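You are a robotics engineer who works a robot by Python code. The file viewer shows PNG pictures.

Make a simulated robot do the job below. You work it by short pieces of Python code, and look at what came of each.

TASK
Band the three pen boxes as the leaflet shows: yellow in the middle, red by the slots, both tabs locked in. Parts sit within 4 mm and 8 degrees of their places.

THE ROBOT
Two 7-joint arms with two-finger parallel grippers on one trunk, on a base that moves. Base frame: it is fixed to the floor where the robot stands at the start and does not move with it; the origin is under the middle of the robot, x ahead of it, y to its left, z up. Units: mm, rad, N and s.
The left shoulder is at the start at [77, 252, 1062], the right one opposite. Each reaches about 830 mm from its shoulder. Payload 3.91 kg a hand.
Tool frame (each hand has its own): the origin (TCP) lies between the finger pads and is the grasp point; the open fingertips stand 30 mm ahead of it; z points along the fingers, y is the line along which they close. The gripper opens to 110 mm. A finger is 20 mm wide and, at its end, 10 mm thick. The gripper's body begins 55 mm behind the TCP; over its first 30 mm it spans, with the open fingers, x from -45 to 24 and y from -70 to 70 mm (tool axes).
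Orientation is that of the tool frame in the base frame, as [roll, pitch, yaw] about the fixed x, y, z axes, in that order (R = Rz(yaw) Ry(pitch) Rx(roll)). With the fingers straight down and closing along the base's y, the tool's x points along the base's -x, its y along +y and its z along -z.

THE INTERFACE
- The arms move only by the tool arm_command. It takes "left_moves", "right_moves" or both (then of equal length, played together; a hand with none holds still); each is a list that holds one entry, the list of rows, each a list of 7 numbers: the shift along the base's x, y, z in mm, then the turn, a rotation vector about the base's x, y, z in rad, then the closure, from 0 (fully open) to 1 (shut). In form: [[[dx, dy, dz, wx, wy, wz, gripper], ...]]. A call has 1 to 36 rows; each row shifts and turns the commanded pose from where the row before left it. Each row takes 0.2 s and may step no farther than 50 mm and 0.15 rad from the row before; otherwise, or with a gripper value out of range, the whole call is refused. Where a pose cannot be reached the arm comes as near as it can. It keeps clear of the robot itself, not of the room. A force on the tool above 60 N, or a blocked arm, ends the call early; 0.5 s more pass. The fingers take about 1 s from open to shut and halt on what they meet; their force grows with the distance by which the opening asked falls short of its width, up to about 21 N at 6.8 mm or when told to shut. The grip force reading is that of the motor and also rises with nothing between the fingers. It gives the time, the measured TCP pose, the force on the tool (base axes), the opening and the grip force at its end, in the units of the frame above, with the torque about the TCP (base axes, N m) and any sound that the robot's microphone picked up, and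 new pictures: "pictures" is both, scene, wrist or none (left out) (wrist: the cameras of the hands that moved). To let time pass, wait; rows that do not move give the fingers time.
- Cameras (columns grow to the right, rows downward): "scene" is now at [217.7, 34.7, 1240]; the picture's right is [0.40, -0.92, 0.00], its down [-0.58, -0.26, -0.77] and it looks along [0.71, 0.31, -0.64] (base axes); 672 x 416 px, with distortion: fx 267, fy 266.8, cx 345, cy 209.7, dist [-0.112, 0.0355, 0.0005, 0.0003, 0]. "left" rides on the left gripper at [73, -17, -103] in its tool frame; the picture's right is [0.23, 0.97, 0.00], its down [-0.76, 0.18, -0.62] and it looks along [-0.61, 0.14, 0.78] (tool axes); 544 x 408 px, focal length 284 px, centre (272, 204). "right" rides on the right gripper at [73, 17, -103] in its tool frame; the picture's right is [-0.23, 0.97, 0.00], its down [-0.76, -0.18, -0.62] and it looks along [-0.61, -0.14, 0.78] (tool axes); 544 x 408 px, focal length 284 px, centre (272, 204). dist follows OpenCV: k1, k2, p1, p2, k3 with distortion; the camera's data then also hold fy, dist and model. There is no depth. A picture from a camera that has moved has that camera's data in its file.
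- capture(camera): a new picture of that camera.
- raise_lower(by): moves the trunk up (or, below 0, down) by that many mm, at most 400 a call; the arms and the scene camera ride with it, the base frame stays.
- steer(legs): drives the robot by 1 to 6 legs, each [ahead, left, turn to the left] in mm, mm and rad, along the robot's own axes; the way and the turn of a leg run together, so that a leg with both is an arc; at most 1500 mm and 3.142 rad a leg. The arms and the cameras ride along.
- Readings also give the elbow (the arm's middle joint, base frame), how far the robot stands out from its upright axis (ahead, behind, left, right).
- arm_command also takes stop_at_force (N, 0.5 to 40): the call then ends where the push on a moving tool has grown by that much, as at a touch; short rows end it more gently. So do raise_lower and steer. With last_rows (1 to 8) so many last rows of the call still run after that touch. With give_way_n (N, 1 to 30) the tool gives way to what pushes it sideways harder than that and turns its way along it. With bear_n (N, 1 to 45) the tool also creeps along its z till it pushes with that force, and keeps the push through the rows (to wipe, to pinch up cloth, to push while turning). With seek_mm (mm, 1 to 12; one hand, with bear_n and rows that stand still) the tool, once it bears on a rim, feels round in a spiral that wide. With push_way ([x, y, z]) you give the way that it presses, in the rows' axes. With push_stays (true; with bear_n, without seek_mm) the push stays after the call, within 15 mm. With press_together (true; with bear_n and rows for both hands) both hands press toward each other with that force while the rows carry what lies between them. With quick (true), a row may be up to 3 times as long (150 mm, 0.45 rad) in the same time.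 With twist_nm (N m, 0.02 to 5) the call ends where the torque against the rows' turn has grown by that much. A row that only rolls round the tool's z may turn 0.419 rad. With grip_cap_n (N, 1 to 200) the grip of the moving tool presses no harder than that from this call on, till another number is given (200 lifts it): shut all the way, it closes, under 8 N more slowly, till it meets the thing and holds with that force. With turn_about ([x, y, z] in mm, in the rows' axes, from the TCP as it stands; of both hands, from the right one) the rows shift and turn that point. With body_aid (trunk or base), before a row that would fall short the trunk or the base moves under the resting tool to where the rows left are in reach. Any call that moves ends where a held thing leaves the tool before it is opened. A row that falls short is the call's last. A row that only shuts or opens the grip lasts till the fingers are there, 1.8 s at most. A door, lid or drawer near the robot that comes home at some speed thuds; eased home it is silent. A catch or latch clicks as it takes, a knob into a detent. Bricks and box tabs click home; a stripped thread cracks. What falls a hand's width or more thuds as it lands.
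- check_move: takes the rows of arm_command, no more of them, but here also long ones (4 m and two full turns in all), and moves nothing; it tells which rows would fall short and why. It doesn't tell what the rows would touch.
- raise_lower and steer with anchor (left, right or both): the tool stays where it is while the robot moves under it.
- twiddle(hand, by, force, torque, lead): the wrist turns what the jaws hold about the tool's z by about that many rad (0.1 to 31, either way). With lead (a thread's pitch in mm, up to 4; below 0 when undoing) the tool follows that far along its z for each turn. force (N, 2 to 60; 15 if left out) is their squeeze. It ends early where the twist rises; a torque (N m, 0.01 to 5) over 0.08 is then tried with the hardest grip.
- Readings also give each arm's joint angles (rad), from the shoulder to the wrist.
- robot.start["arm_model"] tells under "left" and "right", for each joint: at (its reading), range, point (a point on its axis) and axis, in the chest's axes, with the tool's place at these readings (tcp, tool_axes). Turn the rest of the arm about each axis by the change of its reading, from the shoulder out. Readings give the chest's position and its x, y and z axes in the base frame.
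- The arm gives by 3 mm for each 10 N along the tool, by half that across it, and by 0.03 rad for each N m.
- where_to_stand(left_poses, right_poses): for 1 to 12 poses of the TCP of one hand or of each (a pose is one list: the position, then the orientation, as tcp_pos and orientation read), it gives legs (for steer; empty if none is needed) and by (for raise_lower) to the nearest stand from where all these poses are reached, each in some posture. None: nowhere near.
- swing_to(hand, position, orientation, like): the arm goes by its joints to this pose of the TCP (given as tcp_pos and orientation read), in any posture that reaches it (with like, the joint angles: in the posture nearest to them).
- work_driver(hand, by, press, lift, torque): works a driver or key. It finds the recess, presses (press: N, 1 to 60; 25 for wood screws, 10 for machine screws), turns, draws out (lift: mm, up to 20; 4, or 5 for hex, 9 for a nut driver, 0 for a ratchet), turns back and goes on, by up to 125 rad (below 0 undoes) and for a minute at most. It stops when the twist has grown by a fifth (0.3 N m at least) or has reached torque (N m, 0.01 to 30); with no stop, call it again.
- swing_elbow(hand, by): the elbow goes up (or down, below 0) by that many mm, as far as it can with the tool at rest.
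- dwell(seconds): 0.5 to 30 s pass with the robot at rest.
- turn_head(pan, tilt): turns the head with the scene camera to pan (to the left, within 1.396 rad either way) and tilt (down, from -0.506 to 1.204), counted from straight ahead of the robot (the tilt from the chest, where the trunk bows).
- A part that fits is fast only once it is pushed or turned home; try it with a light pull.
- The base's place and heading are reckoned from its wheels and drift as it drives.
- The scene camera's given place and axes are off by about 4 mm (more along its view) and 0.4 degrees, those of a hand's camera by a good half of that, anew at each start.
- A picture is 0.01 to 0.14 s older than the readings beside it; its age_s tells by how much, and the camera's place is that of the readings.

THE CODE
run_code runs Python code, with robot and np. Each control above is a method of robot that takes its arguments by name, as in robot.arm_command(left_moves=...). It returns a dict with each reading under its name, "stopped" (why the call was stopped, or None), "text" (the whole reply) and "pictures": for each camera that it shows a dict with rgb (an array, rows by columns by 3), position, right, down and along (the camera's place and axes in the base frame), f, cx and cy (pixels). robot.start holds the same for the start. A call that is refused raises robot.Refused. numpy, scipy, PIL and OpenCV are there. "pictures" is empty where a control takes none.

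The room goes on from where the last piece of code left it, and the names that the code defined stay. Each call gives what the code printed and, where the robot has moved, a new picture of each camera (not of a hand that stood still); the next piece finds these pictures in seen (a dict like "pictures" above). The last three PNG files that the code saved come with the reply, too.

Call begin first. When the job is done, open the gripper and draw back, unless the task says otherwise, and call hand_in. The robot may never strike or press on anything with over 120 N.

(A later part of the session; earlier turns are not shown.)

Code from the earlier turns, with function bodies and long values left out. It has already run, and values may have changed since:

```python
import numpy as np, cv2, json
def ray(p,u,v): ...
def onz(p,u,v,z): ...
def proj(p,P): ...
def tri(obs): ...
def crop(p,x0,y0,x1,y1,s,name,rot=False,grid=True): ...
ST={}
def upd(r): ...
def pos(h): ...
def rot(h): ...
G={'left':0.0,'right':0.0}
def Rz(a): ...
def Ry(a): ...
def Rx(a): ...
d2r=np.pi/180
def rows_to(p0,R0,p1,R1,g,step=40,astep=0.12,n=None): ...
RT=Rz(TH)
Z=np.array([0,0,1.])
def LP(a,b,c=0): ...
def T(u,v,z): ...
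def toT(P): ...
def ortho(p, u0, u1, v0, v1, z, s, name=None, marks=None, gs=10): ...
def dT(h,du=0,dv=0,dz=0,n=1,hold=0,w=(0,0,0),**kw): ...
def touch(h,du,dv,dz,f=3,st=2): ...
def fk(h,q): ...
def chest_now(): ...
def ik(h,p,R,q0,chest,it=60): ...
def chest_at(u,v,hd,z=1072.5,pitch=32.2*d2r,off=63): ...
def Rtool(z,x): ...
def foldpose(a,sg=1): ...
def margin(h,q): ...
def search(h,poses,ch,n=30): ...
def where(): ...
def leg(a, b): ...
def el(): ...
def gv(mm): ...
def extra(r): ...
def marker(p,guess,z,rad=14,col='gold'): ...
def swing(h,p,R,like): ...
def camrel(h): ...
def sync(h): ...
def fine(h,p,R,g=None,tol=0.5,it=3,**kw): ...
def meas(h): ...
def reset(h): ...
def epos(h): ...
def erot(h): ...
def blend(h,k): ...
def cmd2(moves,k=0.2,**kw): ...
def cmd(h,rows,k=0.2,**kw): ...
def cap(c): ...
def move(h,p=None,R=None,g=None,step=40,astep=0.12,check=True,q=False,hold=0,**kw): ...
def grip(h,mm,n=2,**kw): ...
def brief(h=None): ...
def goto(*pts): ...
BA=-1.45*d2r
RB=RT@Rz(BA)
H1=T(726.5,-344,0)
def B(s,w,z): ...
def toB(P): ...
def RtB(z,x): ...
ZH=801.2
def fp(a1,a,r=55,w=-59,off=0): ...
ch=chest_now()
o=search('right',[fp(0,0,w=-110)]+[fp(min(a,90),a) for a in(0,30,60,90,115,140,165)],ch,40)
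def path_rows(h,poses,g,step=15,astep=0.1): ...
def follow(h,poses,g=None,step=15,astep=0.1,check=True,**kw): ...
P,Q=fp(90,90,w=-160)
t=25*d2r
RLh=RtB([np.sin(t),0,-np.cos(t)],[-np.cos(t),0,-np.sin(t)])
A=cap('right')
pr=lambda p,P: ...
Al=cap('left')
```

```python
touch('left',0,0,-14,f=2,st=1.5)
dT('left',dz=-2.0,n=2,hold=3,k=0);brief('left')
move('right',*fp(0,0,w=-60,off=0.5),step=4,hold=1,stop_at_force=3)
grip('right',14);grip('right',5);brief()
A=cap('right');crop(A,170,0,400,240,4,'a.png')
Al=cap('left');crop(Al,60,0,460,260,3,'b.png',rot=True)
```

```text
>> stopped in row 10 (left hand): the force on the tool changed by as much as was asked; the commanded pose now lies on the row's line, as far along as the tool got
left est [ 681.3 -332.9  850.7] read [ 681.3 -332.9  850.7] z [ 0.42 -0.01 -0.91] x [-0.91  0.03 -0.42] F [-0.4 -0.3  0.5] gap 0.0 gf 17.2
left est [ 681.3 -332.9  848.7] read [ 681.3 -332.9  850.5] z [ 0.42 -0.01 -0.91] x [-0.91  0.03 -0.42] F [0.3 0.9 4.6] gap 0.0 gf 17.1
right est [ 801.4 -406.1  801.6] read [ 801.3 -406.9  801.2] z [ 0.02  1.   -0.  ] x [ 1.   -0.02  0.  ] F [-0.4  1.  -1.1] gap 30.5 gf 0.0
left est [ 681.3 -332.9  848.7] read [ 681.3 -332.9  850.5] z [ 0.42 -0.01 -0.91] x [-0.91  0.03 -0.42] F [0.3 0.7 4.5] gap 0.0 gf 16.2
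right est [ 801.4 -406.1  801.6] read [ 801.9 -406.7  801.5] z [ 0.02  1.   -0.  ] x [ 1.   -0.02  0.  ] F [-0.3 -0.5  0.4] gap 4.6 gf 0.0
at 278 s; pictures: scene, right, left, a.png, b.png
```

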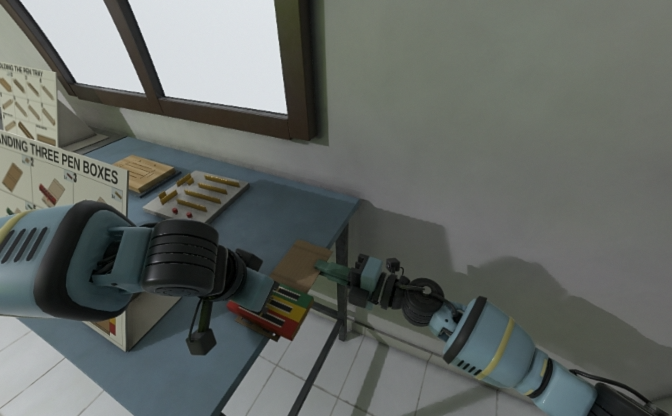

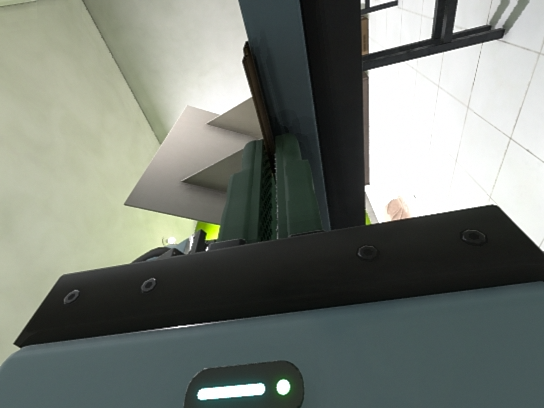

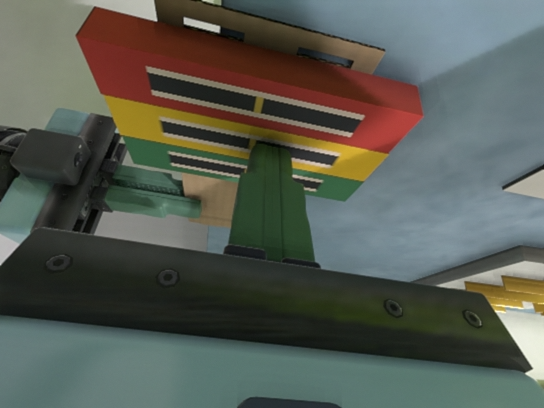

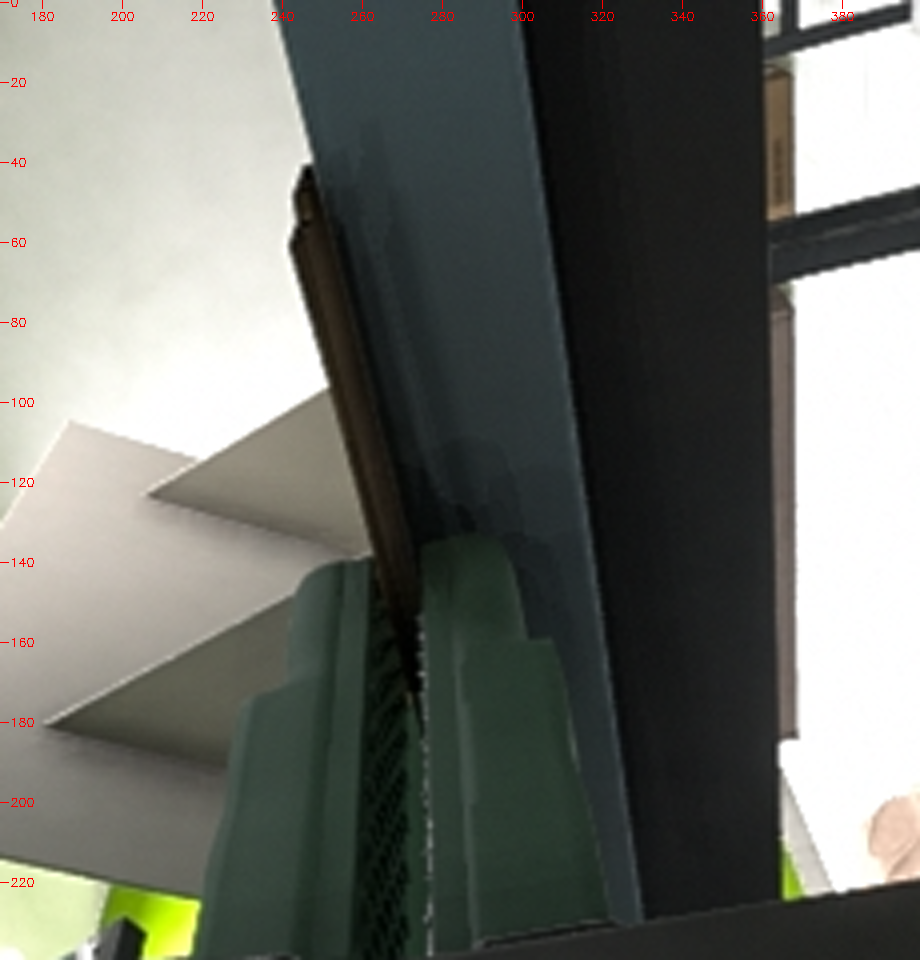

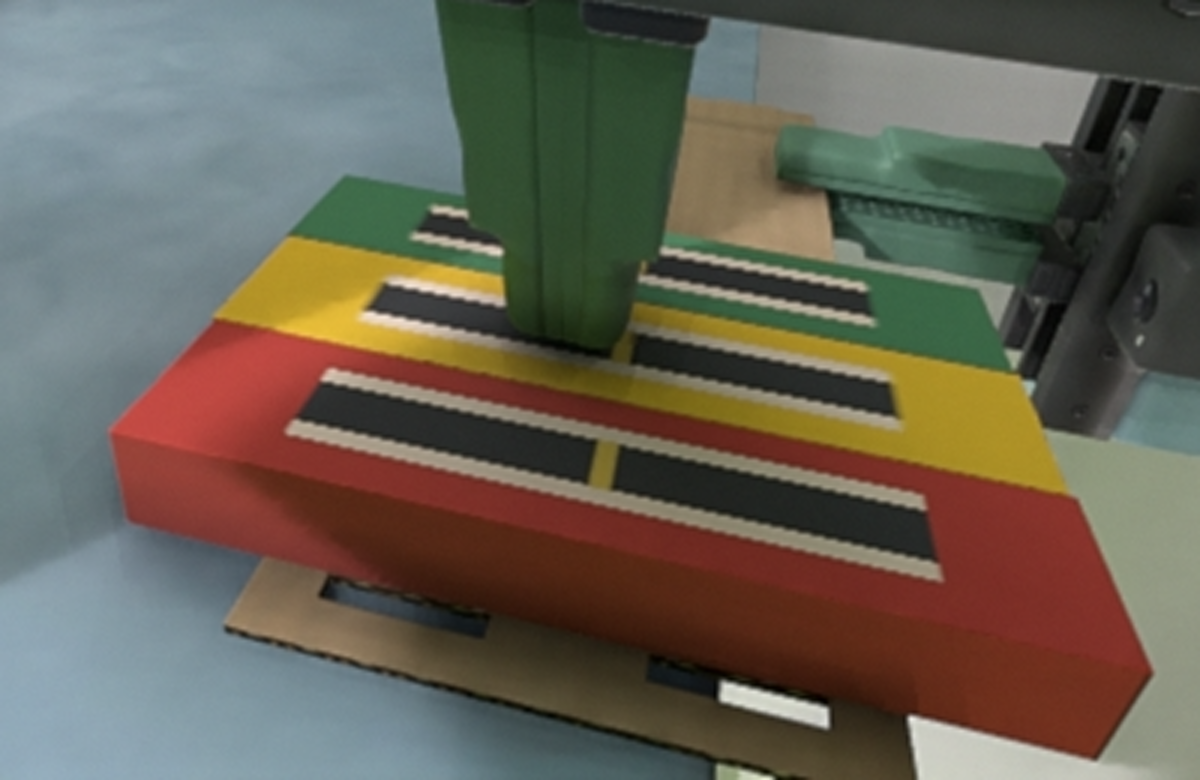

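```python
dT('left',dz=-1.2,n=1,hold=2,k=0)
def look(extra_cam=True):
    global A,Al,As
    A=cap('right');Al=cap('left');As=cap('scene')
    crop(A,120,0,420,250,3,'a.png');crop(Al,60,0,460,260,3,'b.png',rot=True);crop(As,190,190,400,370,5,'c.png')
follow('right',[fp(a,a,w=-60,off=0.5) for a in np.arange(5,46,5)],step=8,astep=0.09,stop_at_force=8)
brief('left');look()
```

```text
right est [ 778.9 -405.3  855.5] read [ 779.1 -405.3  855.3] z [0.03 1.   0.  ] x [ 0.7  -0.02  0.71] F [-0.   0.2 -0.5] gap 5.0 gf 0.9
left est [ 681.3 -332.9  847.5] read [ 681.3 -333.   850.4] z [ 0.42 -0.01 -0.91] x [-0.91  0.03 -0.42] F [-1.1  1.   6.6] gap 0.0 gf 16.4
at 281 s; pictures: scene, right, a.png, b.png, c.png
```

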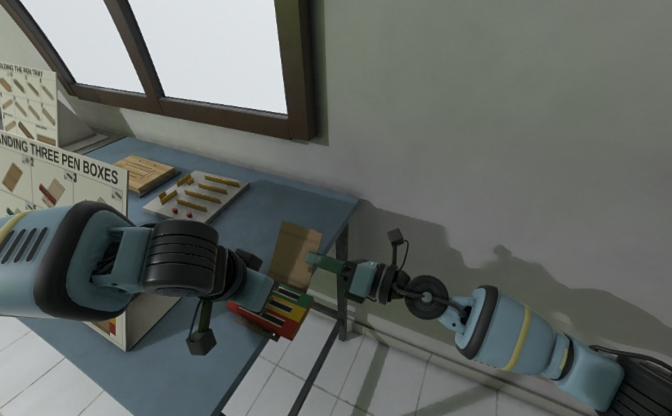

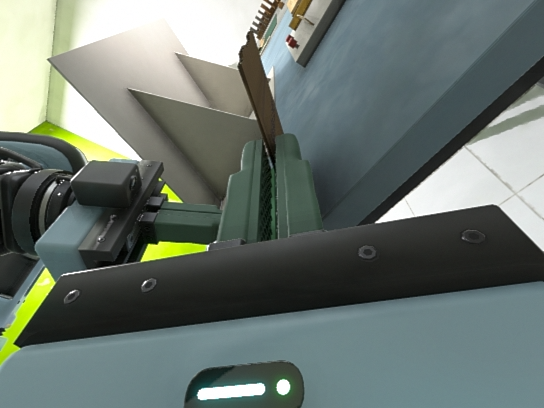

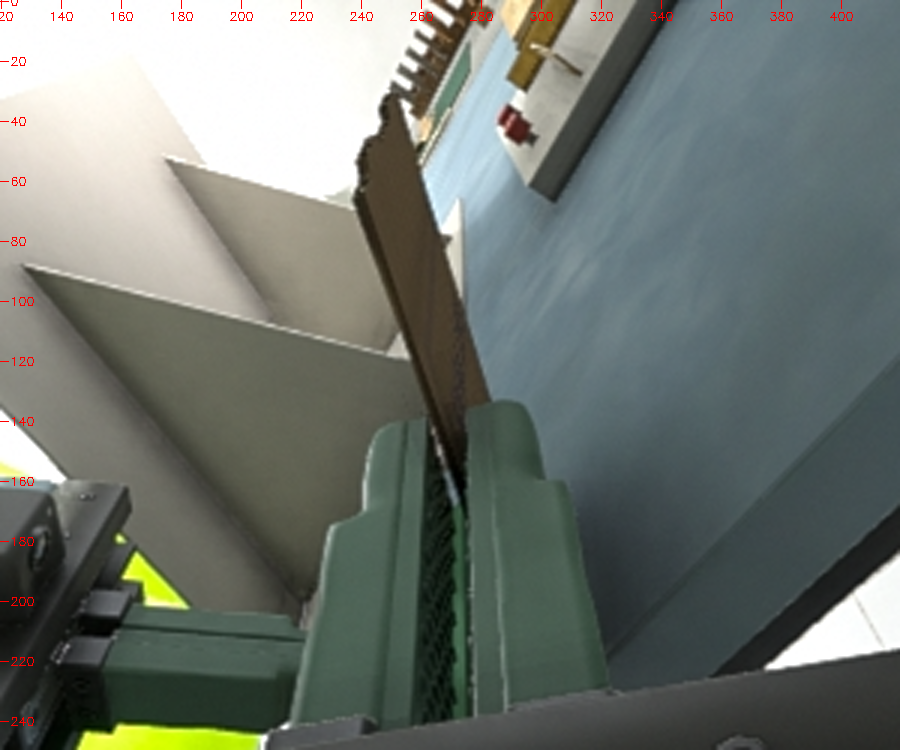

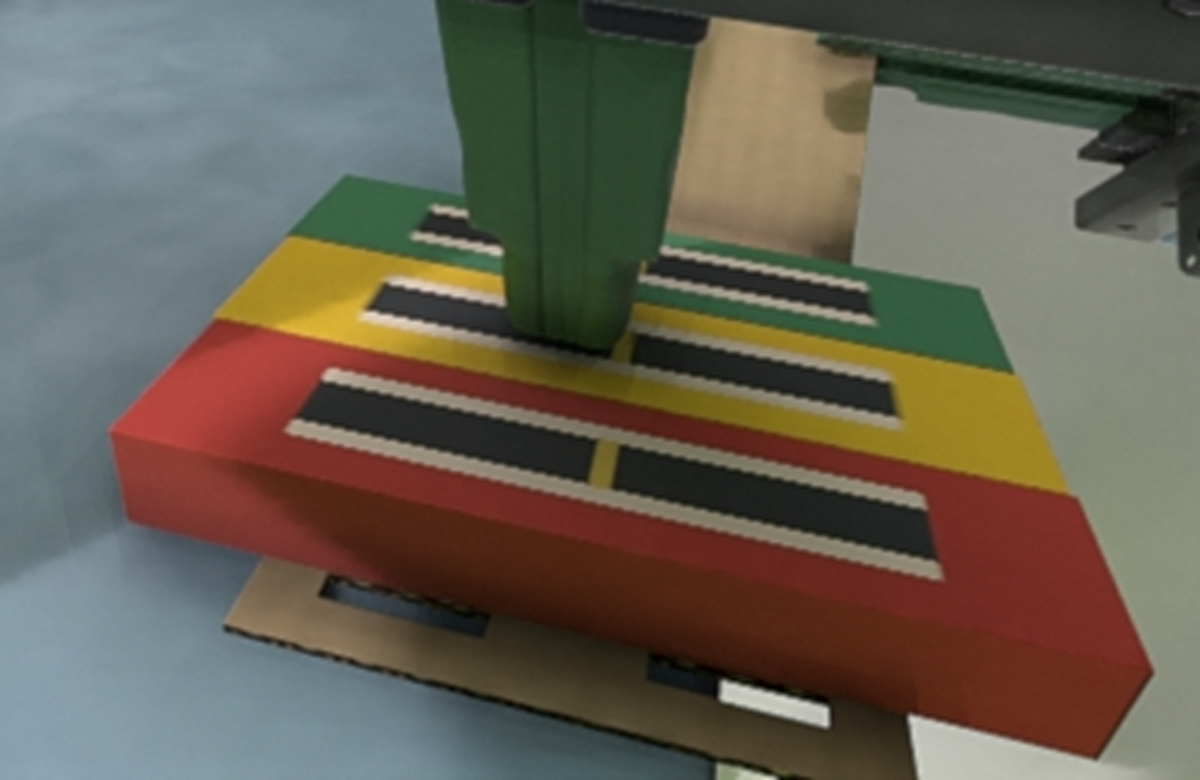

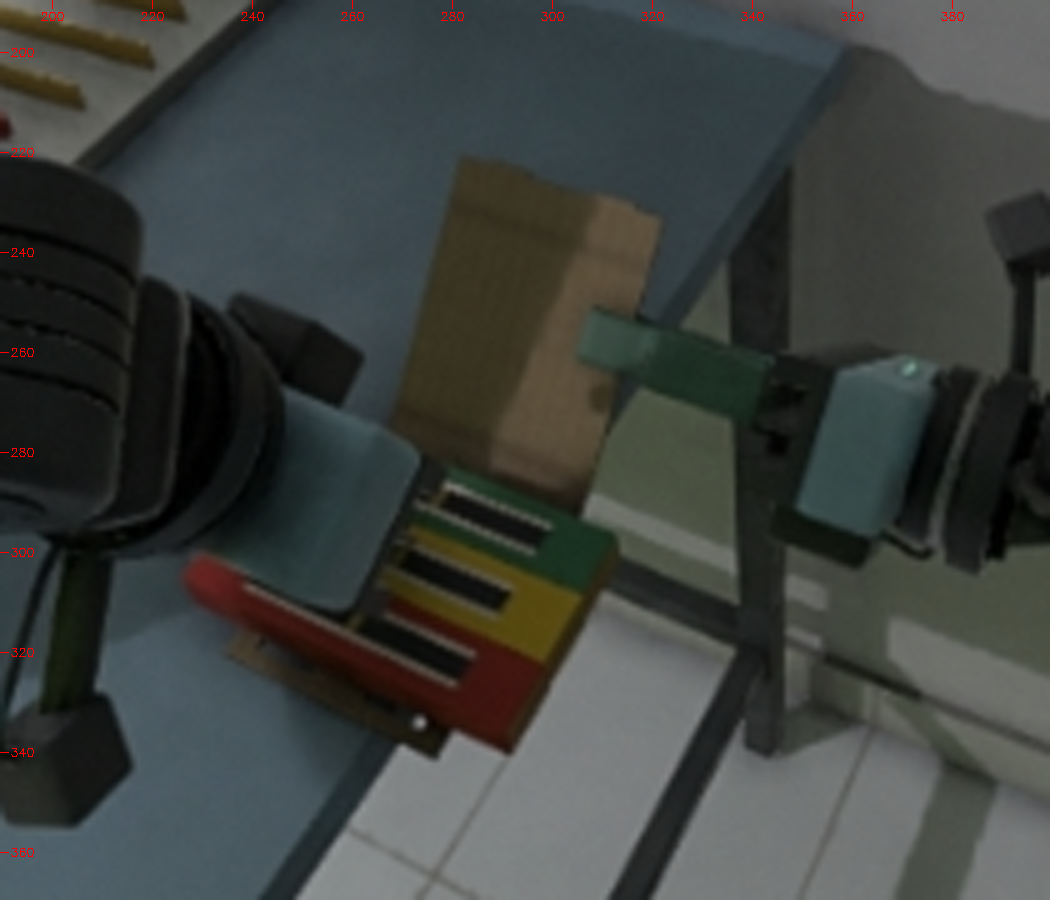

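```python
follow('right',[fp(a,a,w=-60,off=0.5) for a in np.arange(50,91,5)],step=8,astep=0.09,stop_at_force=8)
brief('left');look();print(ST['right_joint angles'])
```

```text
right est [ 724.4 -404.1  877.7] read [ 724.2 -404.4  877.7] z [ 0.03  1.   -0.  ] x [0. 0. 1.] F [ 0.7 -0.7 -0.4] gap 5.0 gf 0.3
left est [ 681.3 -332.9  847.5] read [ 681.3 -333.   850.4] z [ 0.42 -0.01 -0.91] x [-0.91  0.03 -0.42] F [-1.5  0.5  6.5] gap 0.0 gf 16.6
[1.847, 0.571, -1.829, 1.963, -1.084, -0.419, -0.834]
at 284 s; pictures: scene, right, a.png, b.png, c.png
```

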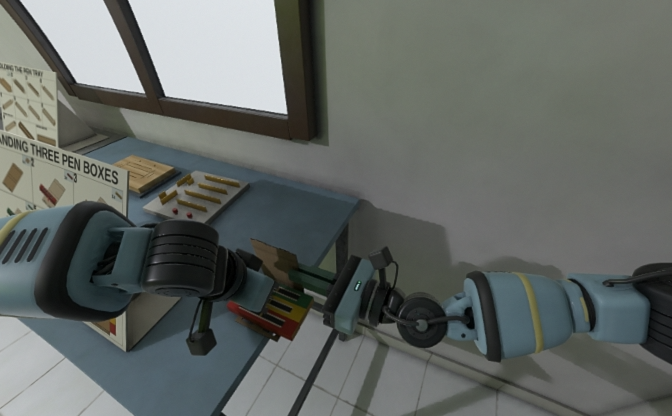

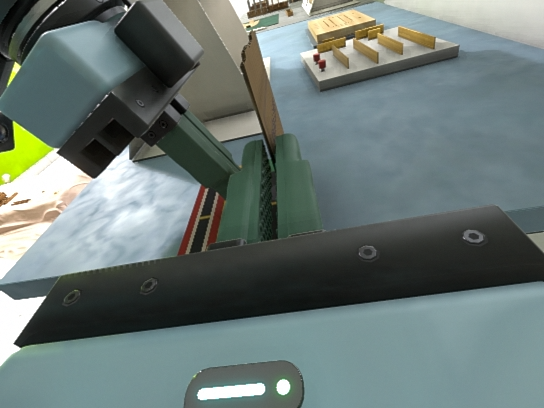

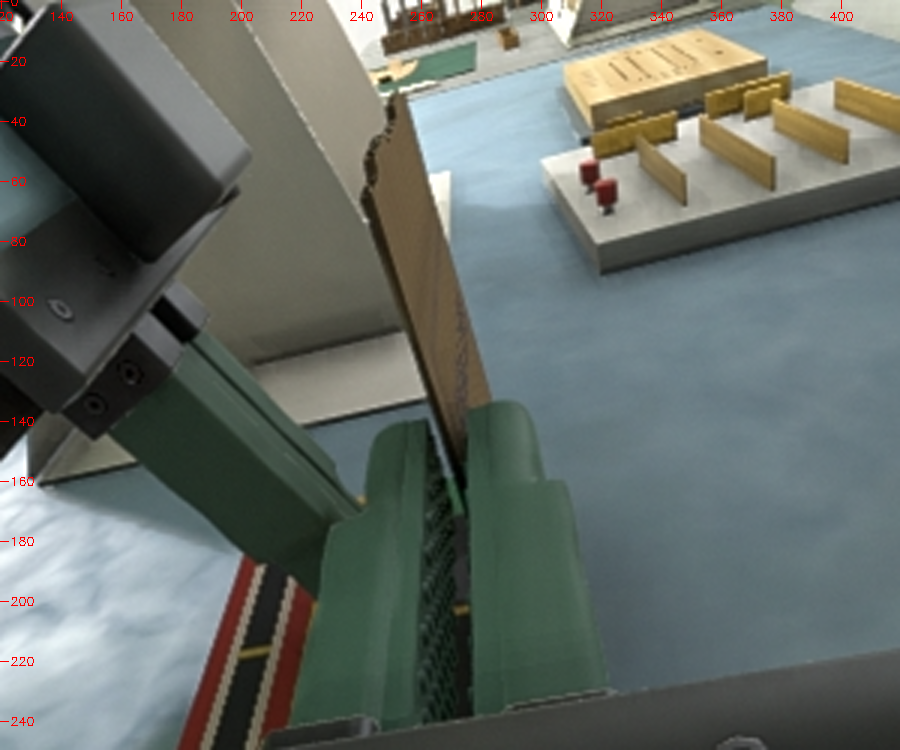

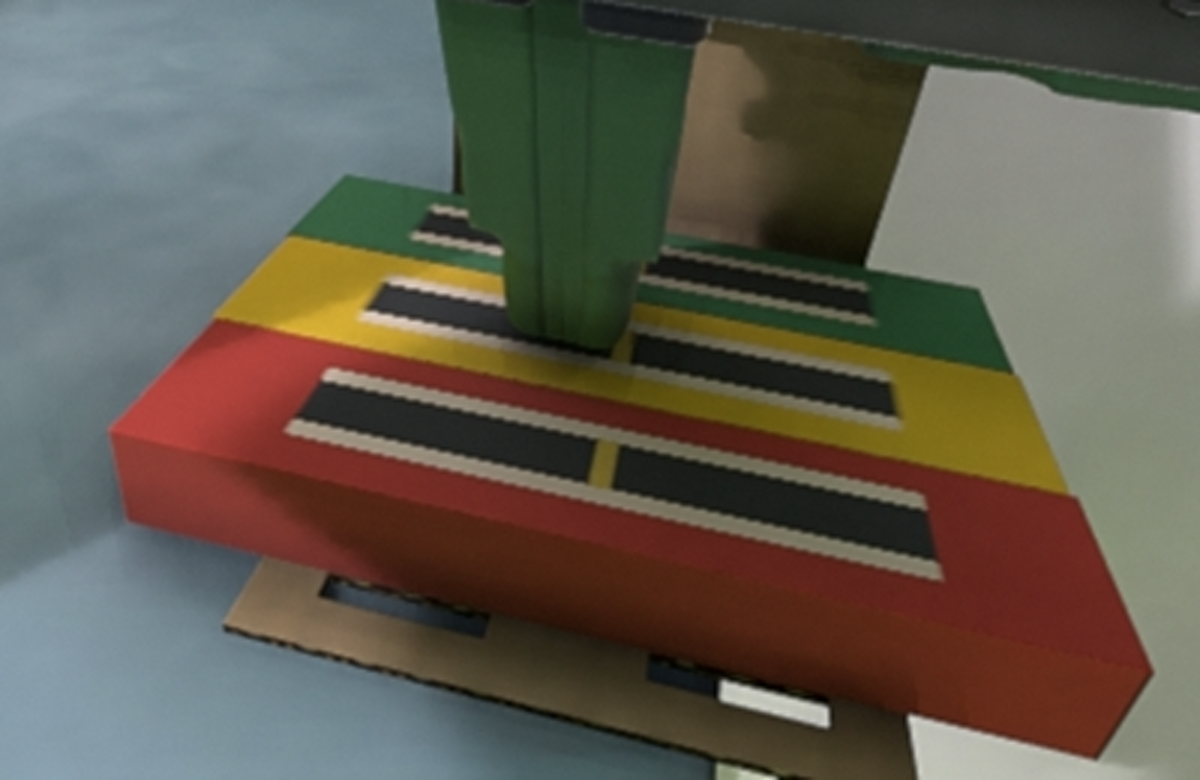

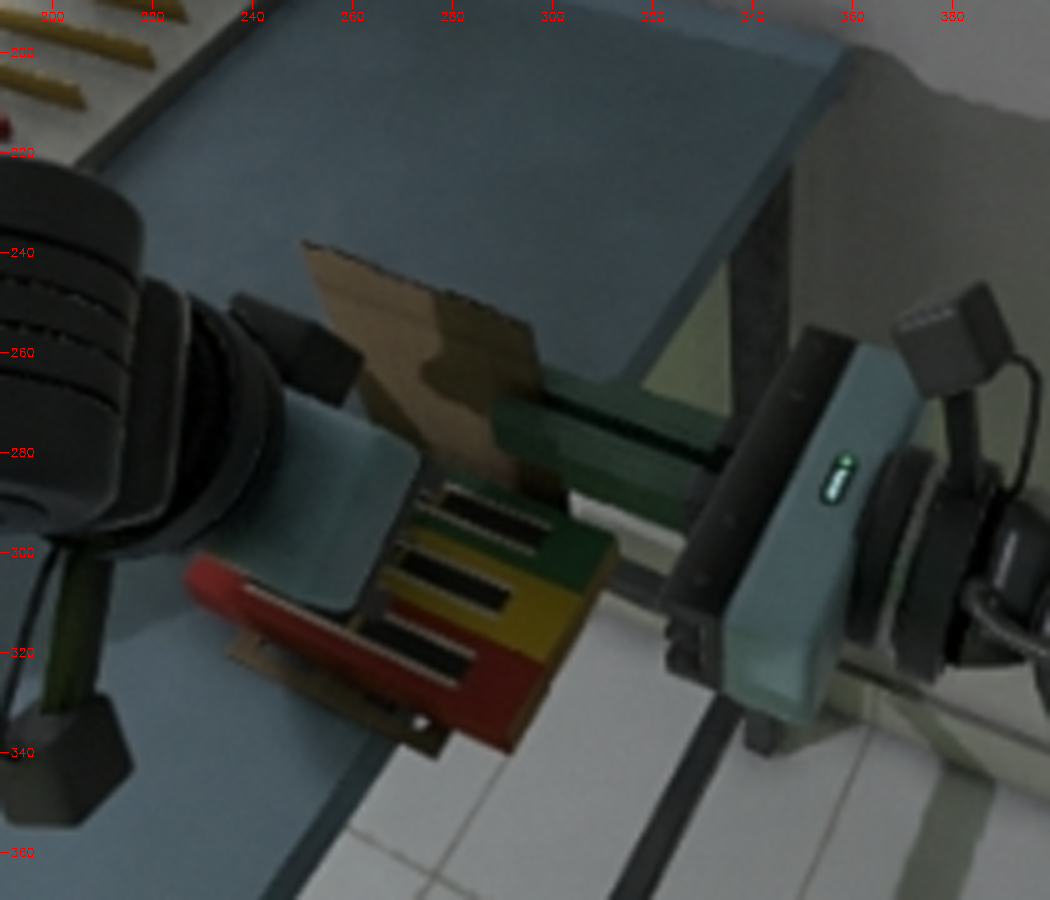

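```python
move('right',*fp(90,90,w=-47,off=0.0),step=4,hold=1,stop_at_force=5)
grip('right',0,3);brief()
look();crop(Al,60,0,460,260,3,'d.png',rot=True)
dT('left',du=-3,dz=12,n=3,k=0);reset('left')
t=35*d2r;RLf=RtB([np.sin(t),0,-np.cos(t)],[-np.cos(t),0,-np.sin(t)])
move('left',B(-90,10,920),RLf,step=20);brief('right')
move('left',B(-80,10,985),RLf,step=20);el()
look()
```

```text
right est [ 725.4 -391.3  877.8] read [ 726.  -392.8  878.4] z [0.03 1.   0.  ] x [ 0. -0.  1.] F [ 0.6 -4.2  2.2] gap 5.3 gf 0.3
left est [ 681.3 -332.9  847.5] read [ 681.2 -332.7  850.4] z [ 0.42 -0.01 -0.91] x [-0.91  0.03 -0.42] F [-1.7  2.9  6.5] gap 0.0 gf 16.4
right est [ 725.4 -391.3  877.8] read [ 726.  -392.9  878.5] z [ 0.03  1.   -0.  ] x [-0.  0.  1.] F [ 2.8 -3.5  1.4] gap 1.2 gf 21.0
left est [ 636.8 -331.9  919.9] read [ 636.8 -332.2  919.7] z [ 0.58 -0.02 -0.82] x [-0.82  0.02 -0.58] F [-0.4 -0.5 -0.5] gap 0.0 gf 16.4
right est [ 725.4 -391.3  877.8] read [ 725.6 -392.3  877.9] z [ 0.03  1.   -0.  ] x [0. 0. 1.] F [ 0.1 -0.4  1.4] gap 1.2 gf 21.2
left est [ 647.8 -332.4  984.2] read [ 649.2 -333.1  983.1] z [ 0.58 -0.02 -0.82] x [-0.82  0.02 -0.58] F [-0.1  0.   0.5] gap 0.0 gf 16.4
elbows L [ 382.47  -65.91 1106.4 ] R [ 776.49 -867.47  977.4 ]
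at 290 s; pictures: scene, right, left, a.png, b.png, c.png
```

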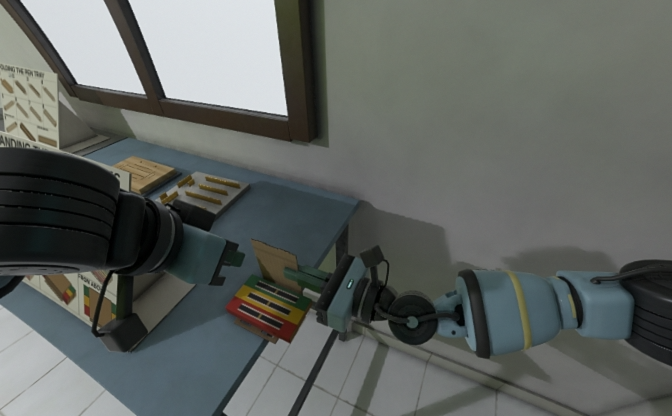

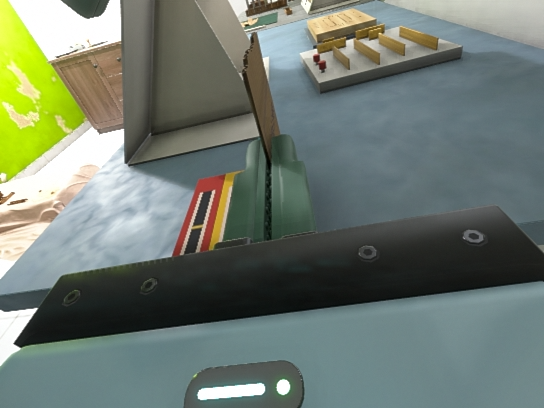

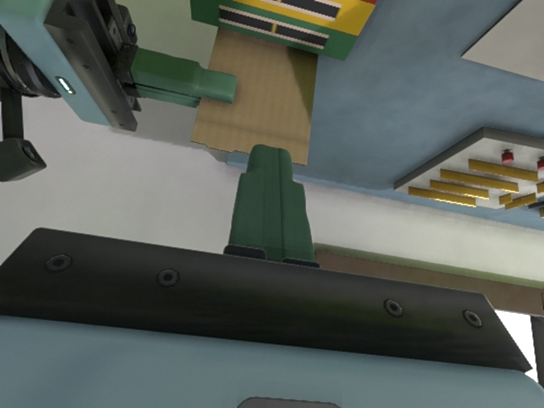

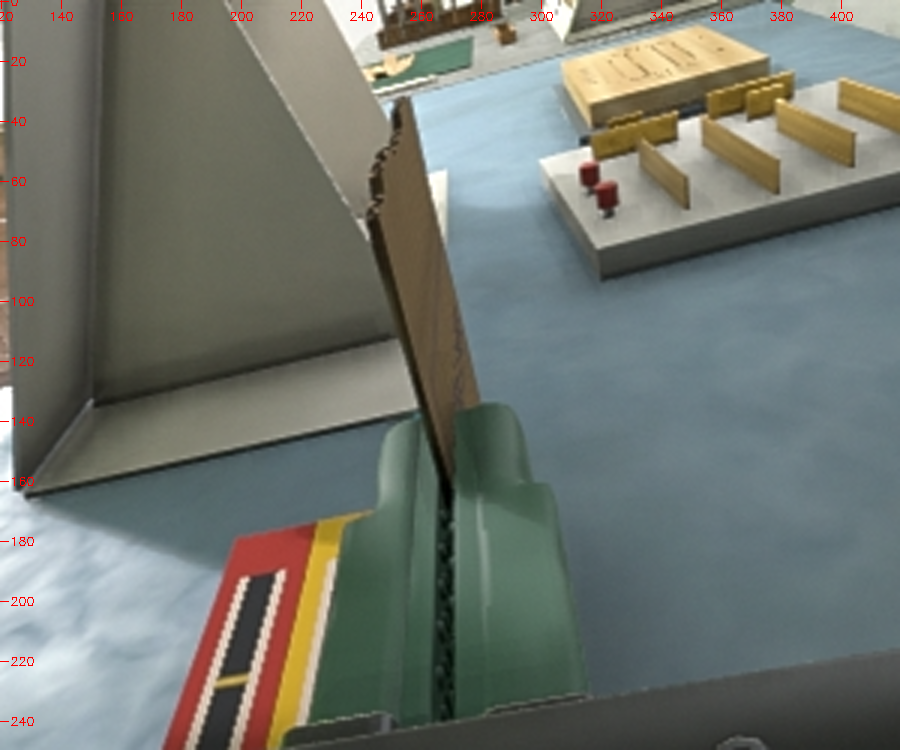

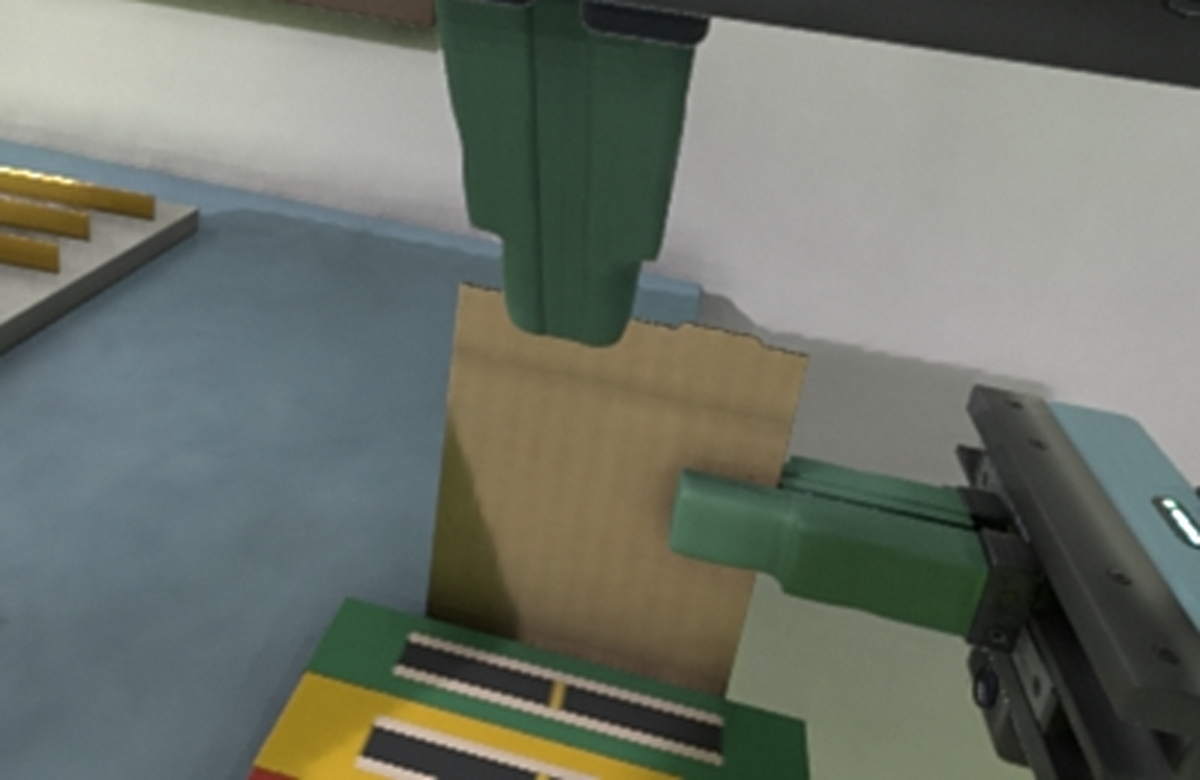

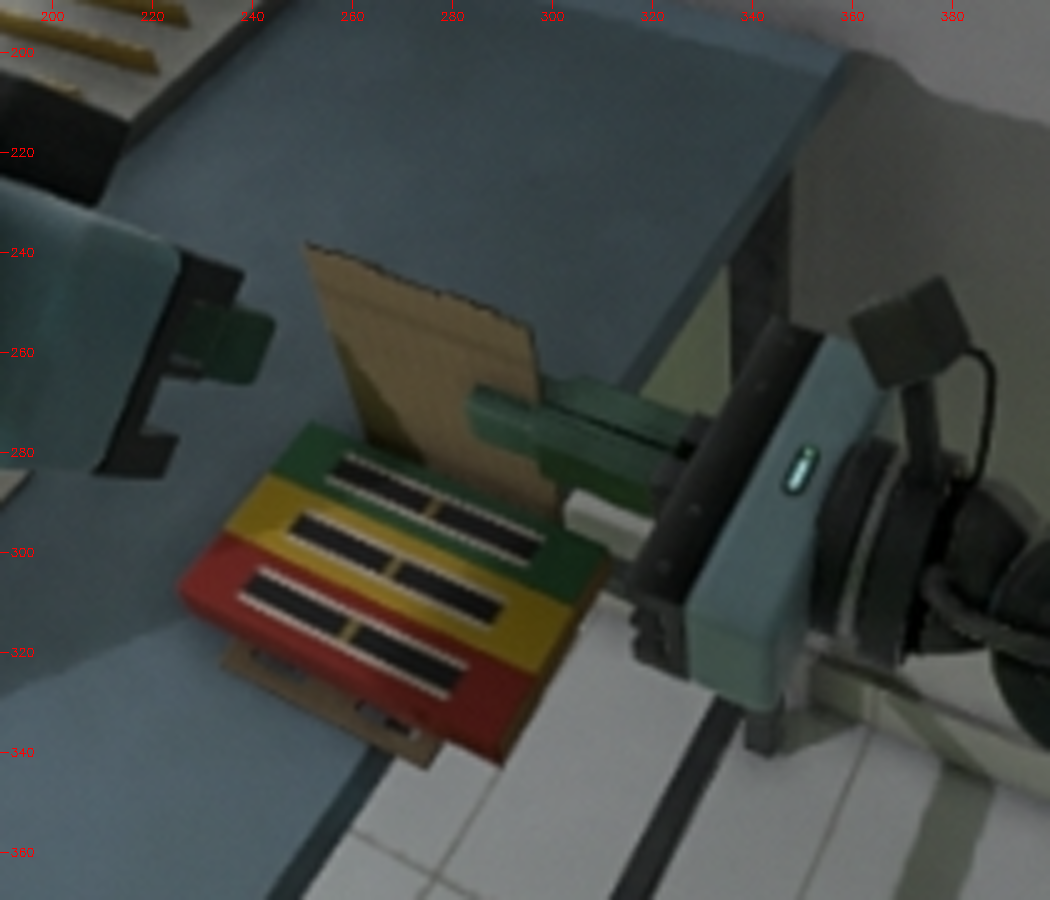

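View /workdir/runs/start0/d.png

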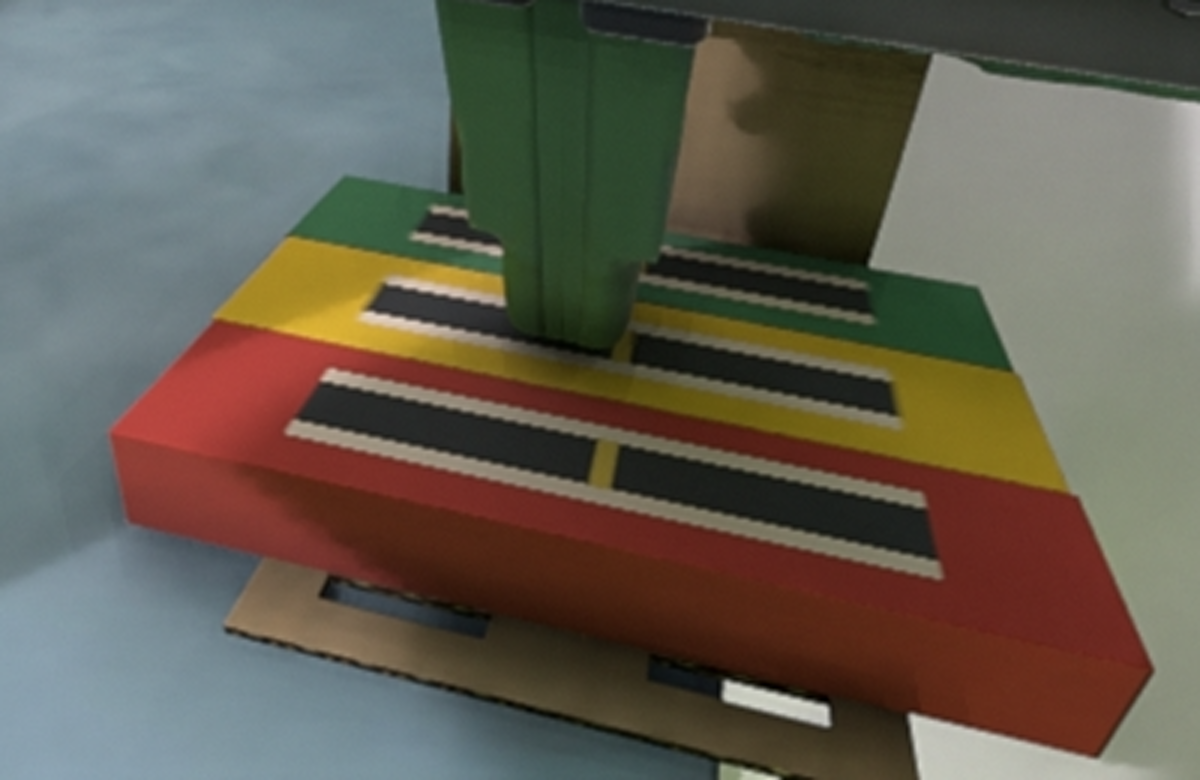

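```python
Al_hi=Al
move('left',B(-100,0,900),RLh,step=20,hold=2)
Al=cap('left')
ortho(Al,610,750,-420,-250,820.7,5,'a.png');ortho(Al,610,750,-420,-250,801.7,5,'b.png');crop(Al,60,0,460,260,3,'c.png',rot=True)
```

```text
left est [ 625.9 -341.   900.1] read [ 625.  -340.4  900.3] z [ 0.42 -0.01 -0.91] x [-0.91  0.02 -0.42] F [ 0.5  0.2 -0.2] gap 0.0 gf 16.5
at 292 s; pictures: scene, left, a.png, b.png, c.png
```

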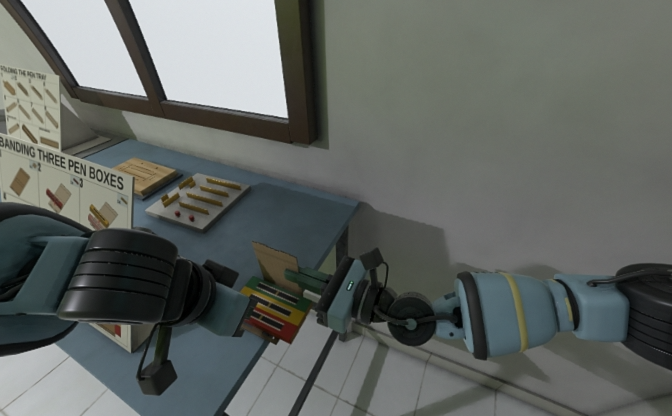

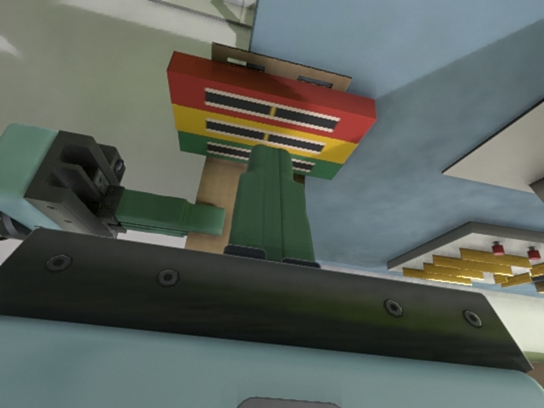

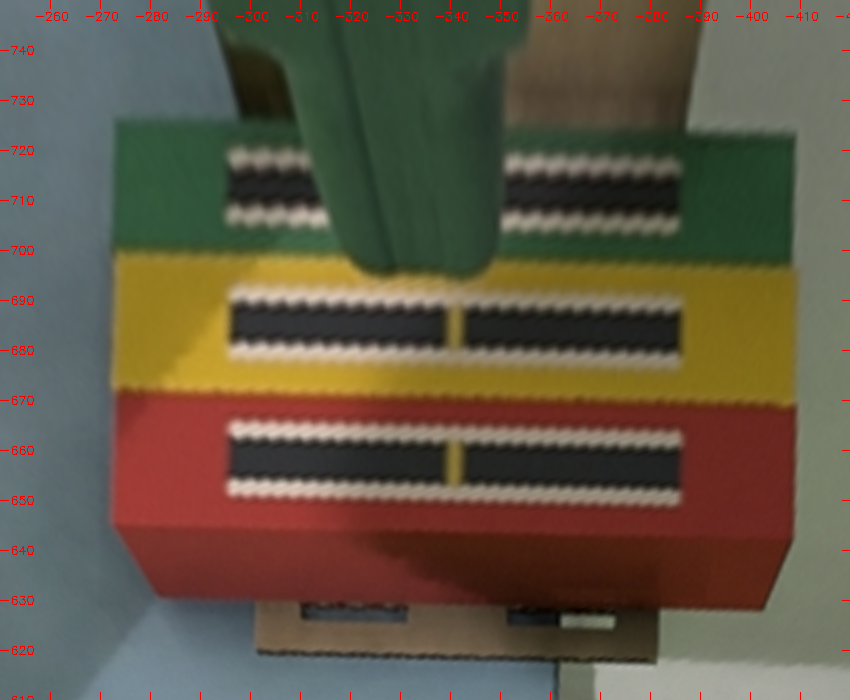

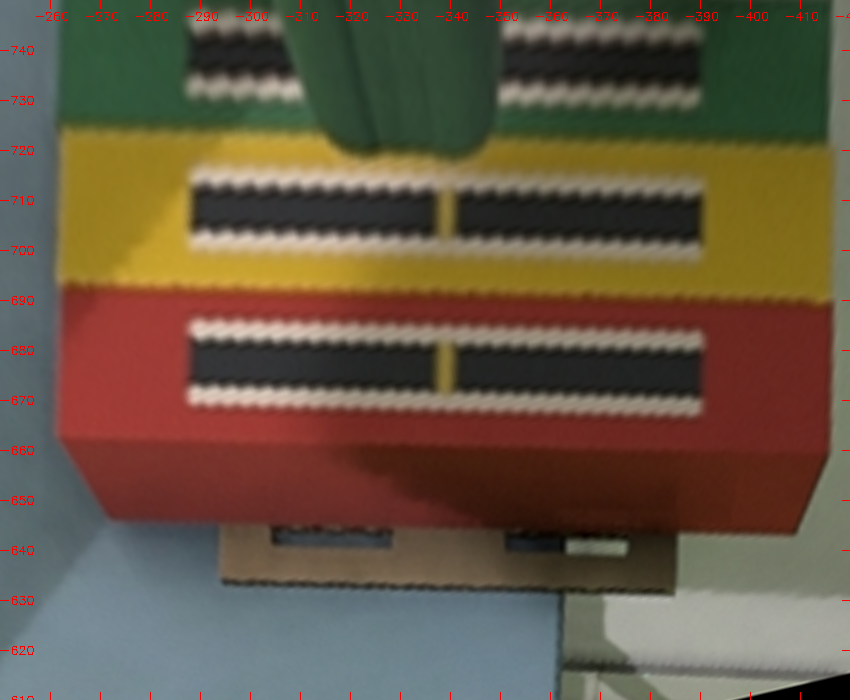

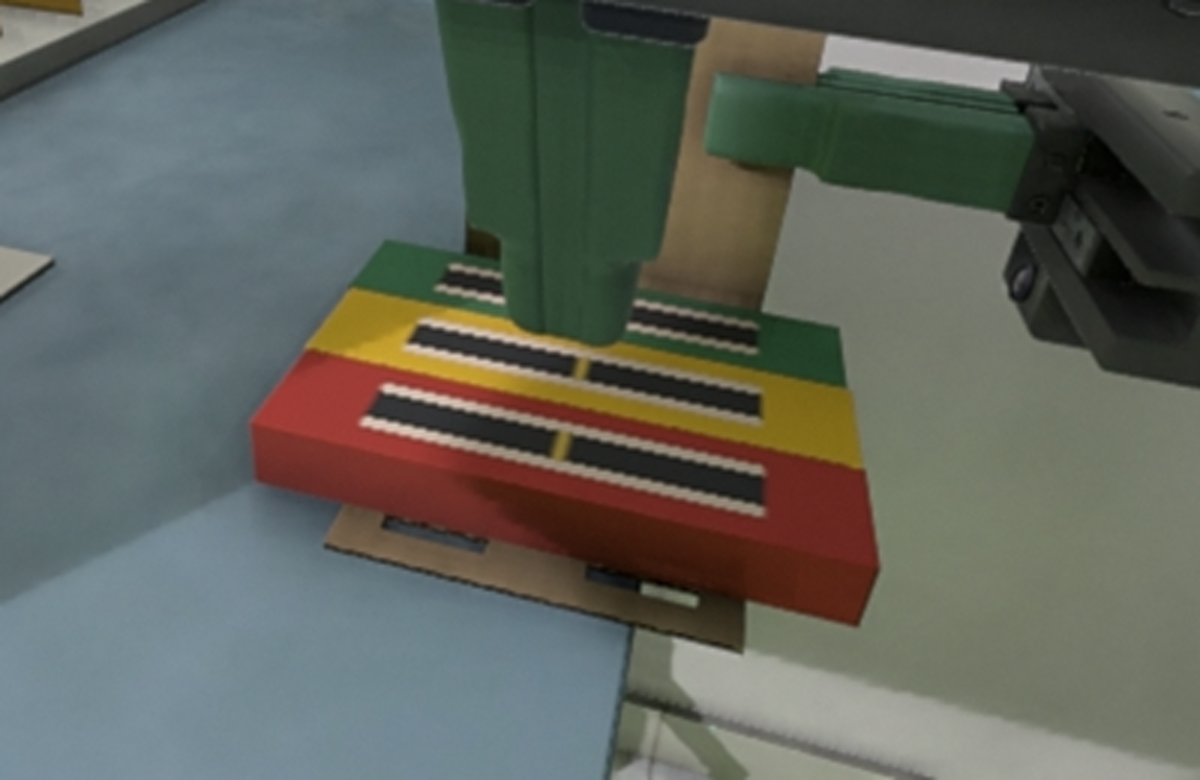

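```python
def onplane(p,u,v,P0,n):
    o,d=ray(p,u,v);return o+d*((P0-o)@n)/(d@n)
SB,WB=RB[:,0],RB[:,1]
print(toB(epos('right')))
for X,Y in[(455,352),(795,422),(461,283),(807,355),(680,468),(672,552)]:
    print(toB(onplane(Al_hi,60+(1200-X)/3-.5,(780-Y)/3-.5,B(-0.7,0,0),SB)))
for uv in [(242.5,71),(251.5,32)]:print(toB(onplane(A,*uv,B(0,-44,0),WB)))
def edgepose(s,z,w=5,R=None):
    R=RLf if R is None else R
    return B(s,w,z)-R@np.array([10,0,30.]),R
move('left',B(-80,5,985),RLf,step=25)
move('left',*edgepose(22,950),step=25)
move('left',*edgepose(18,920),step=10,hold=1);el()
look()
```

```text
[  0.14 -47.36 877.84]
[ -0.7   46.03 908.49]
[ -0.7  -44.03 910.25]
[ -0.7   46.51 928.83]
[ -0.7  -42.93 929.2 ]
[ -0.7  -18.37 889.36]
[ -0.7  -20.87 862.88]
[ -0.26 -44.   930.02]
[  6.08 -44.   940.78]
left est [ 646.2 -336.9  985.1] read [ 645.4 -336.8  985.2] z [ 0.58 -0.01 -0.82] x [-0.82  0.02 -0.58] F [0.4 0.3 0. ] gap 0.0 gf 16.4
left est [ 739.5 -339.1  979.9] read [ 739.4 -338.7  979.3] z [ 0.57 -0.02 -0.82] x [-0.82  0.02 -0.57] F [-0.2  0.1 -0.6] gap 0.0 gf 16.7
left est [ 735.7 -339.1  950.4] read [ 736.1 -338.7  950.8] z [ 0.57 -0.02 -0.82] x [-0.82  0.02 -0.57] F [-0.8  0.2  0.8] gap 0.0 gf 16.4
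elbows L [ 441.15  -91.19 1076.4 ] R [ 778.35 -870.73  974.1 ]
at 295 s; pictures: scene, left, a.png, b.png, c.png
```

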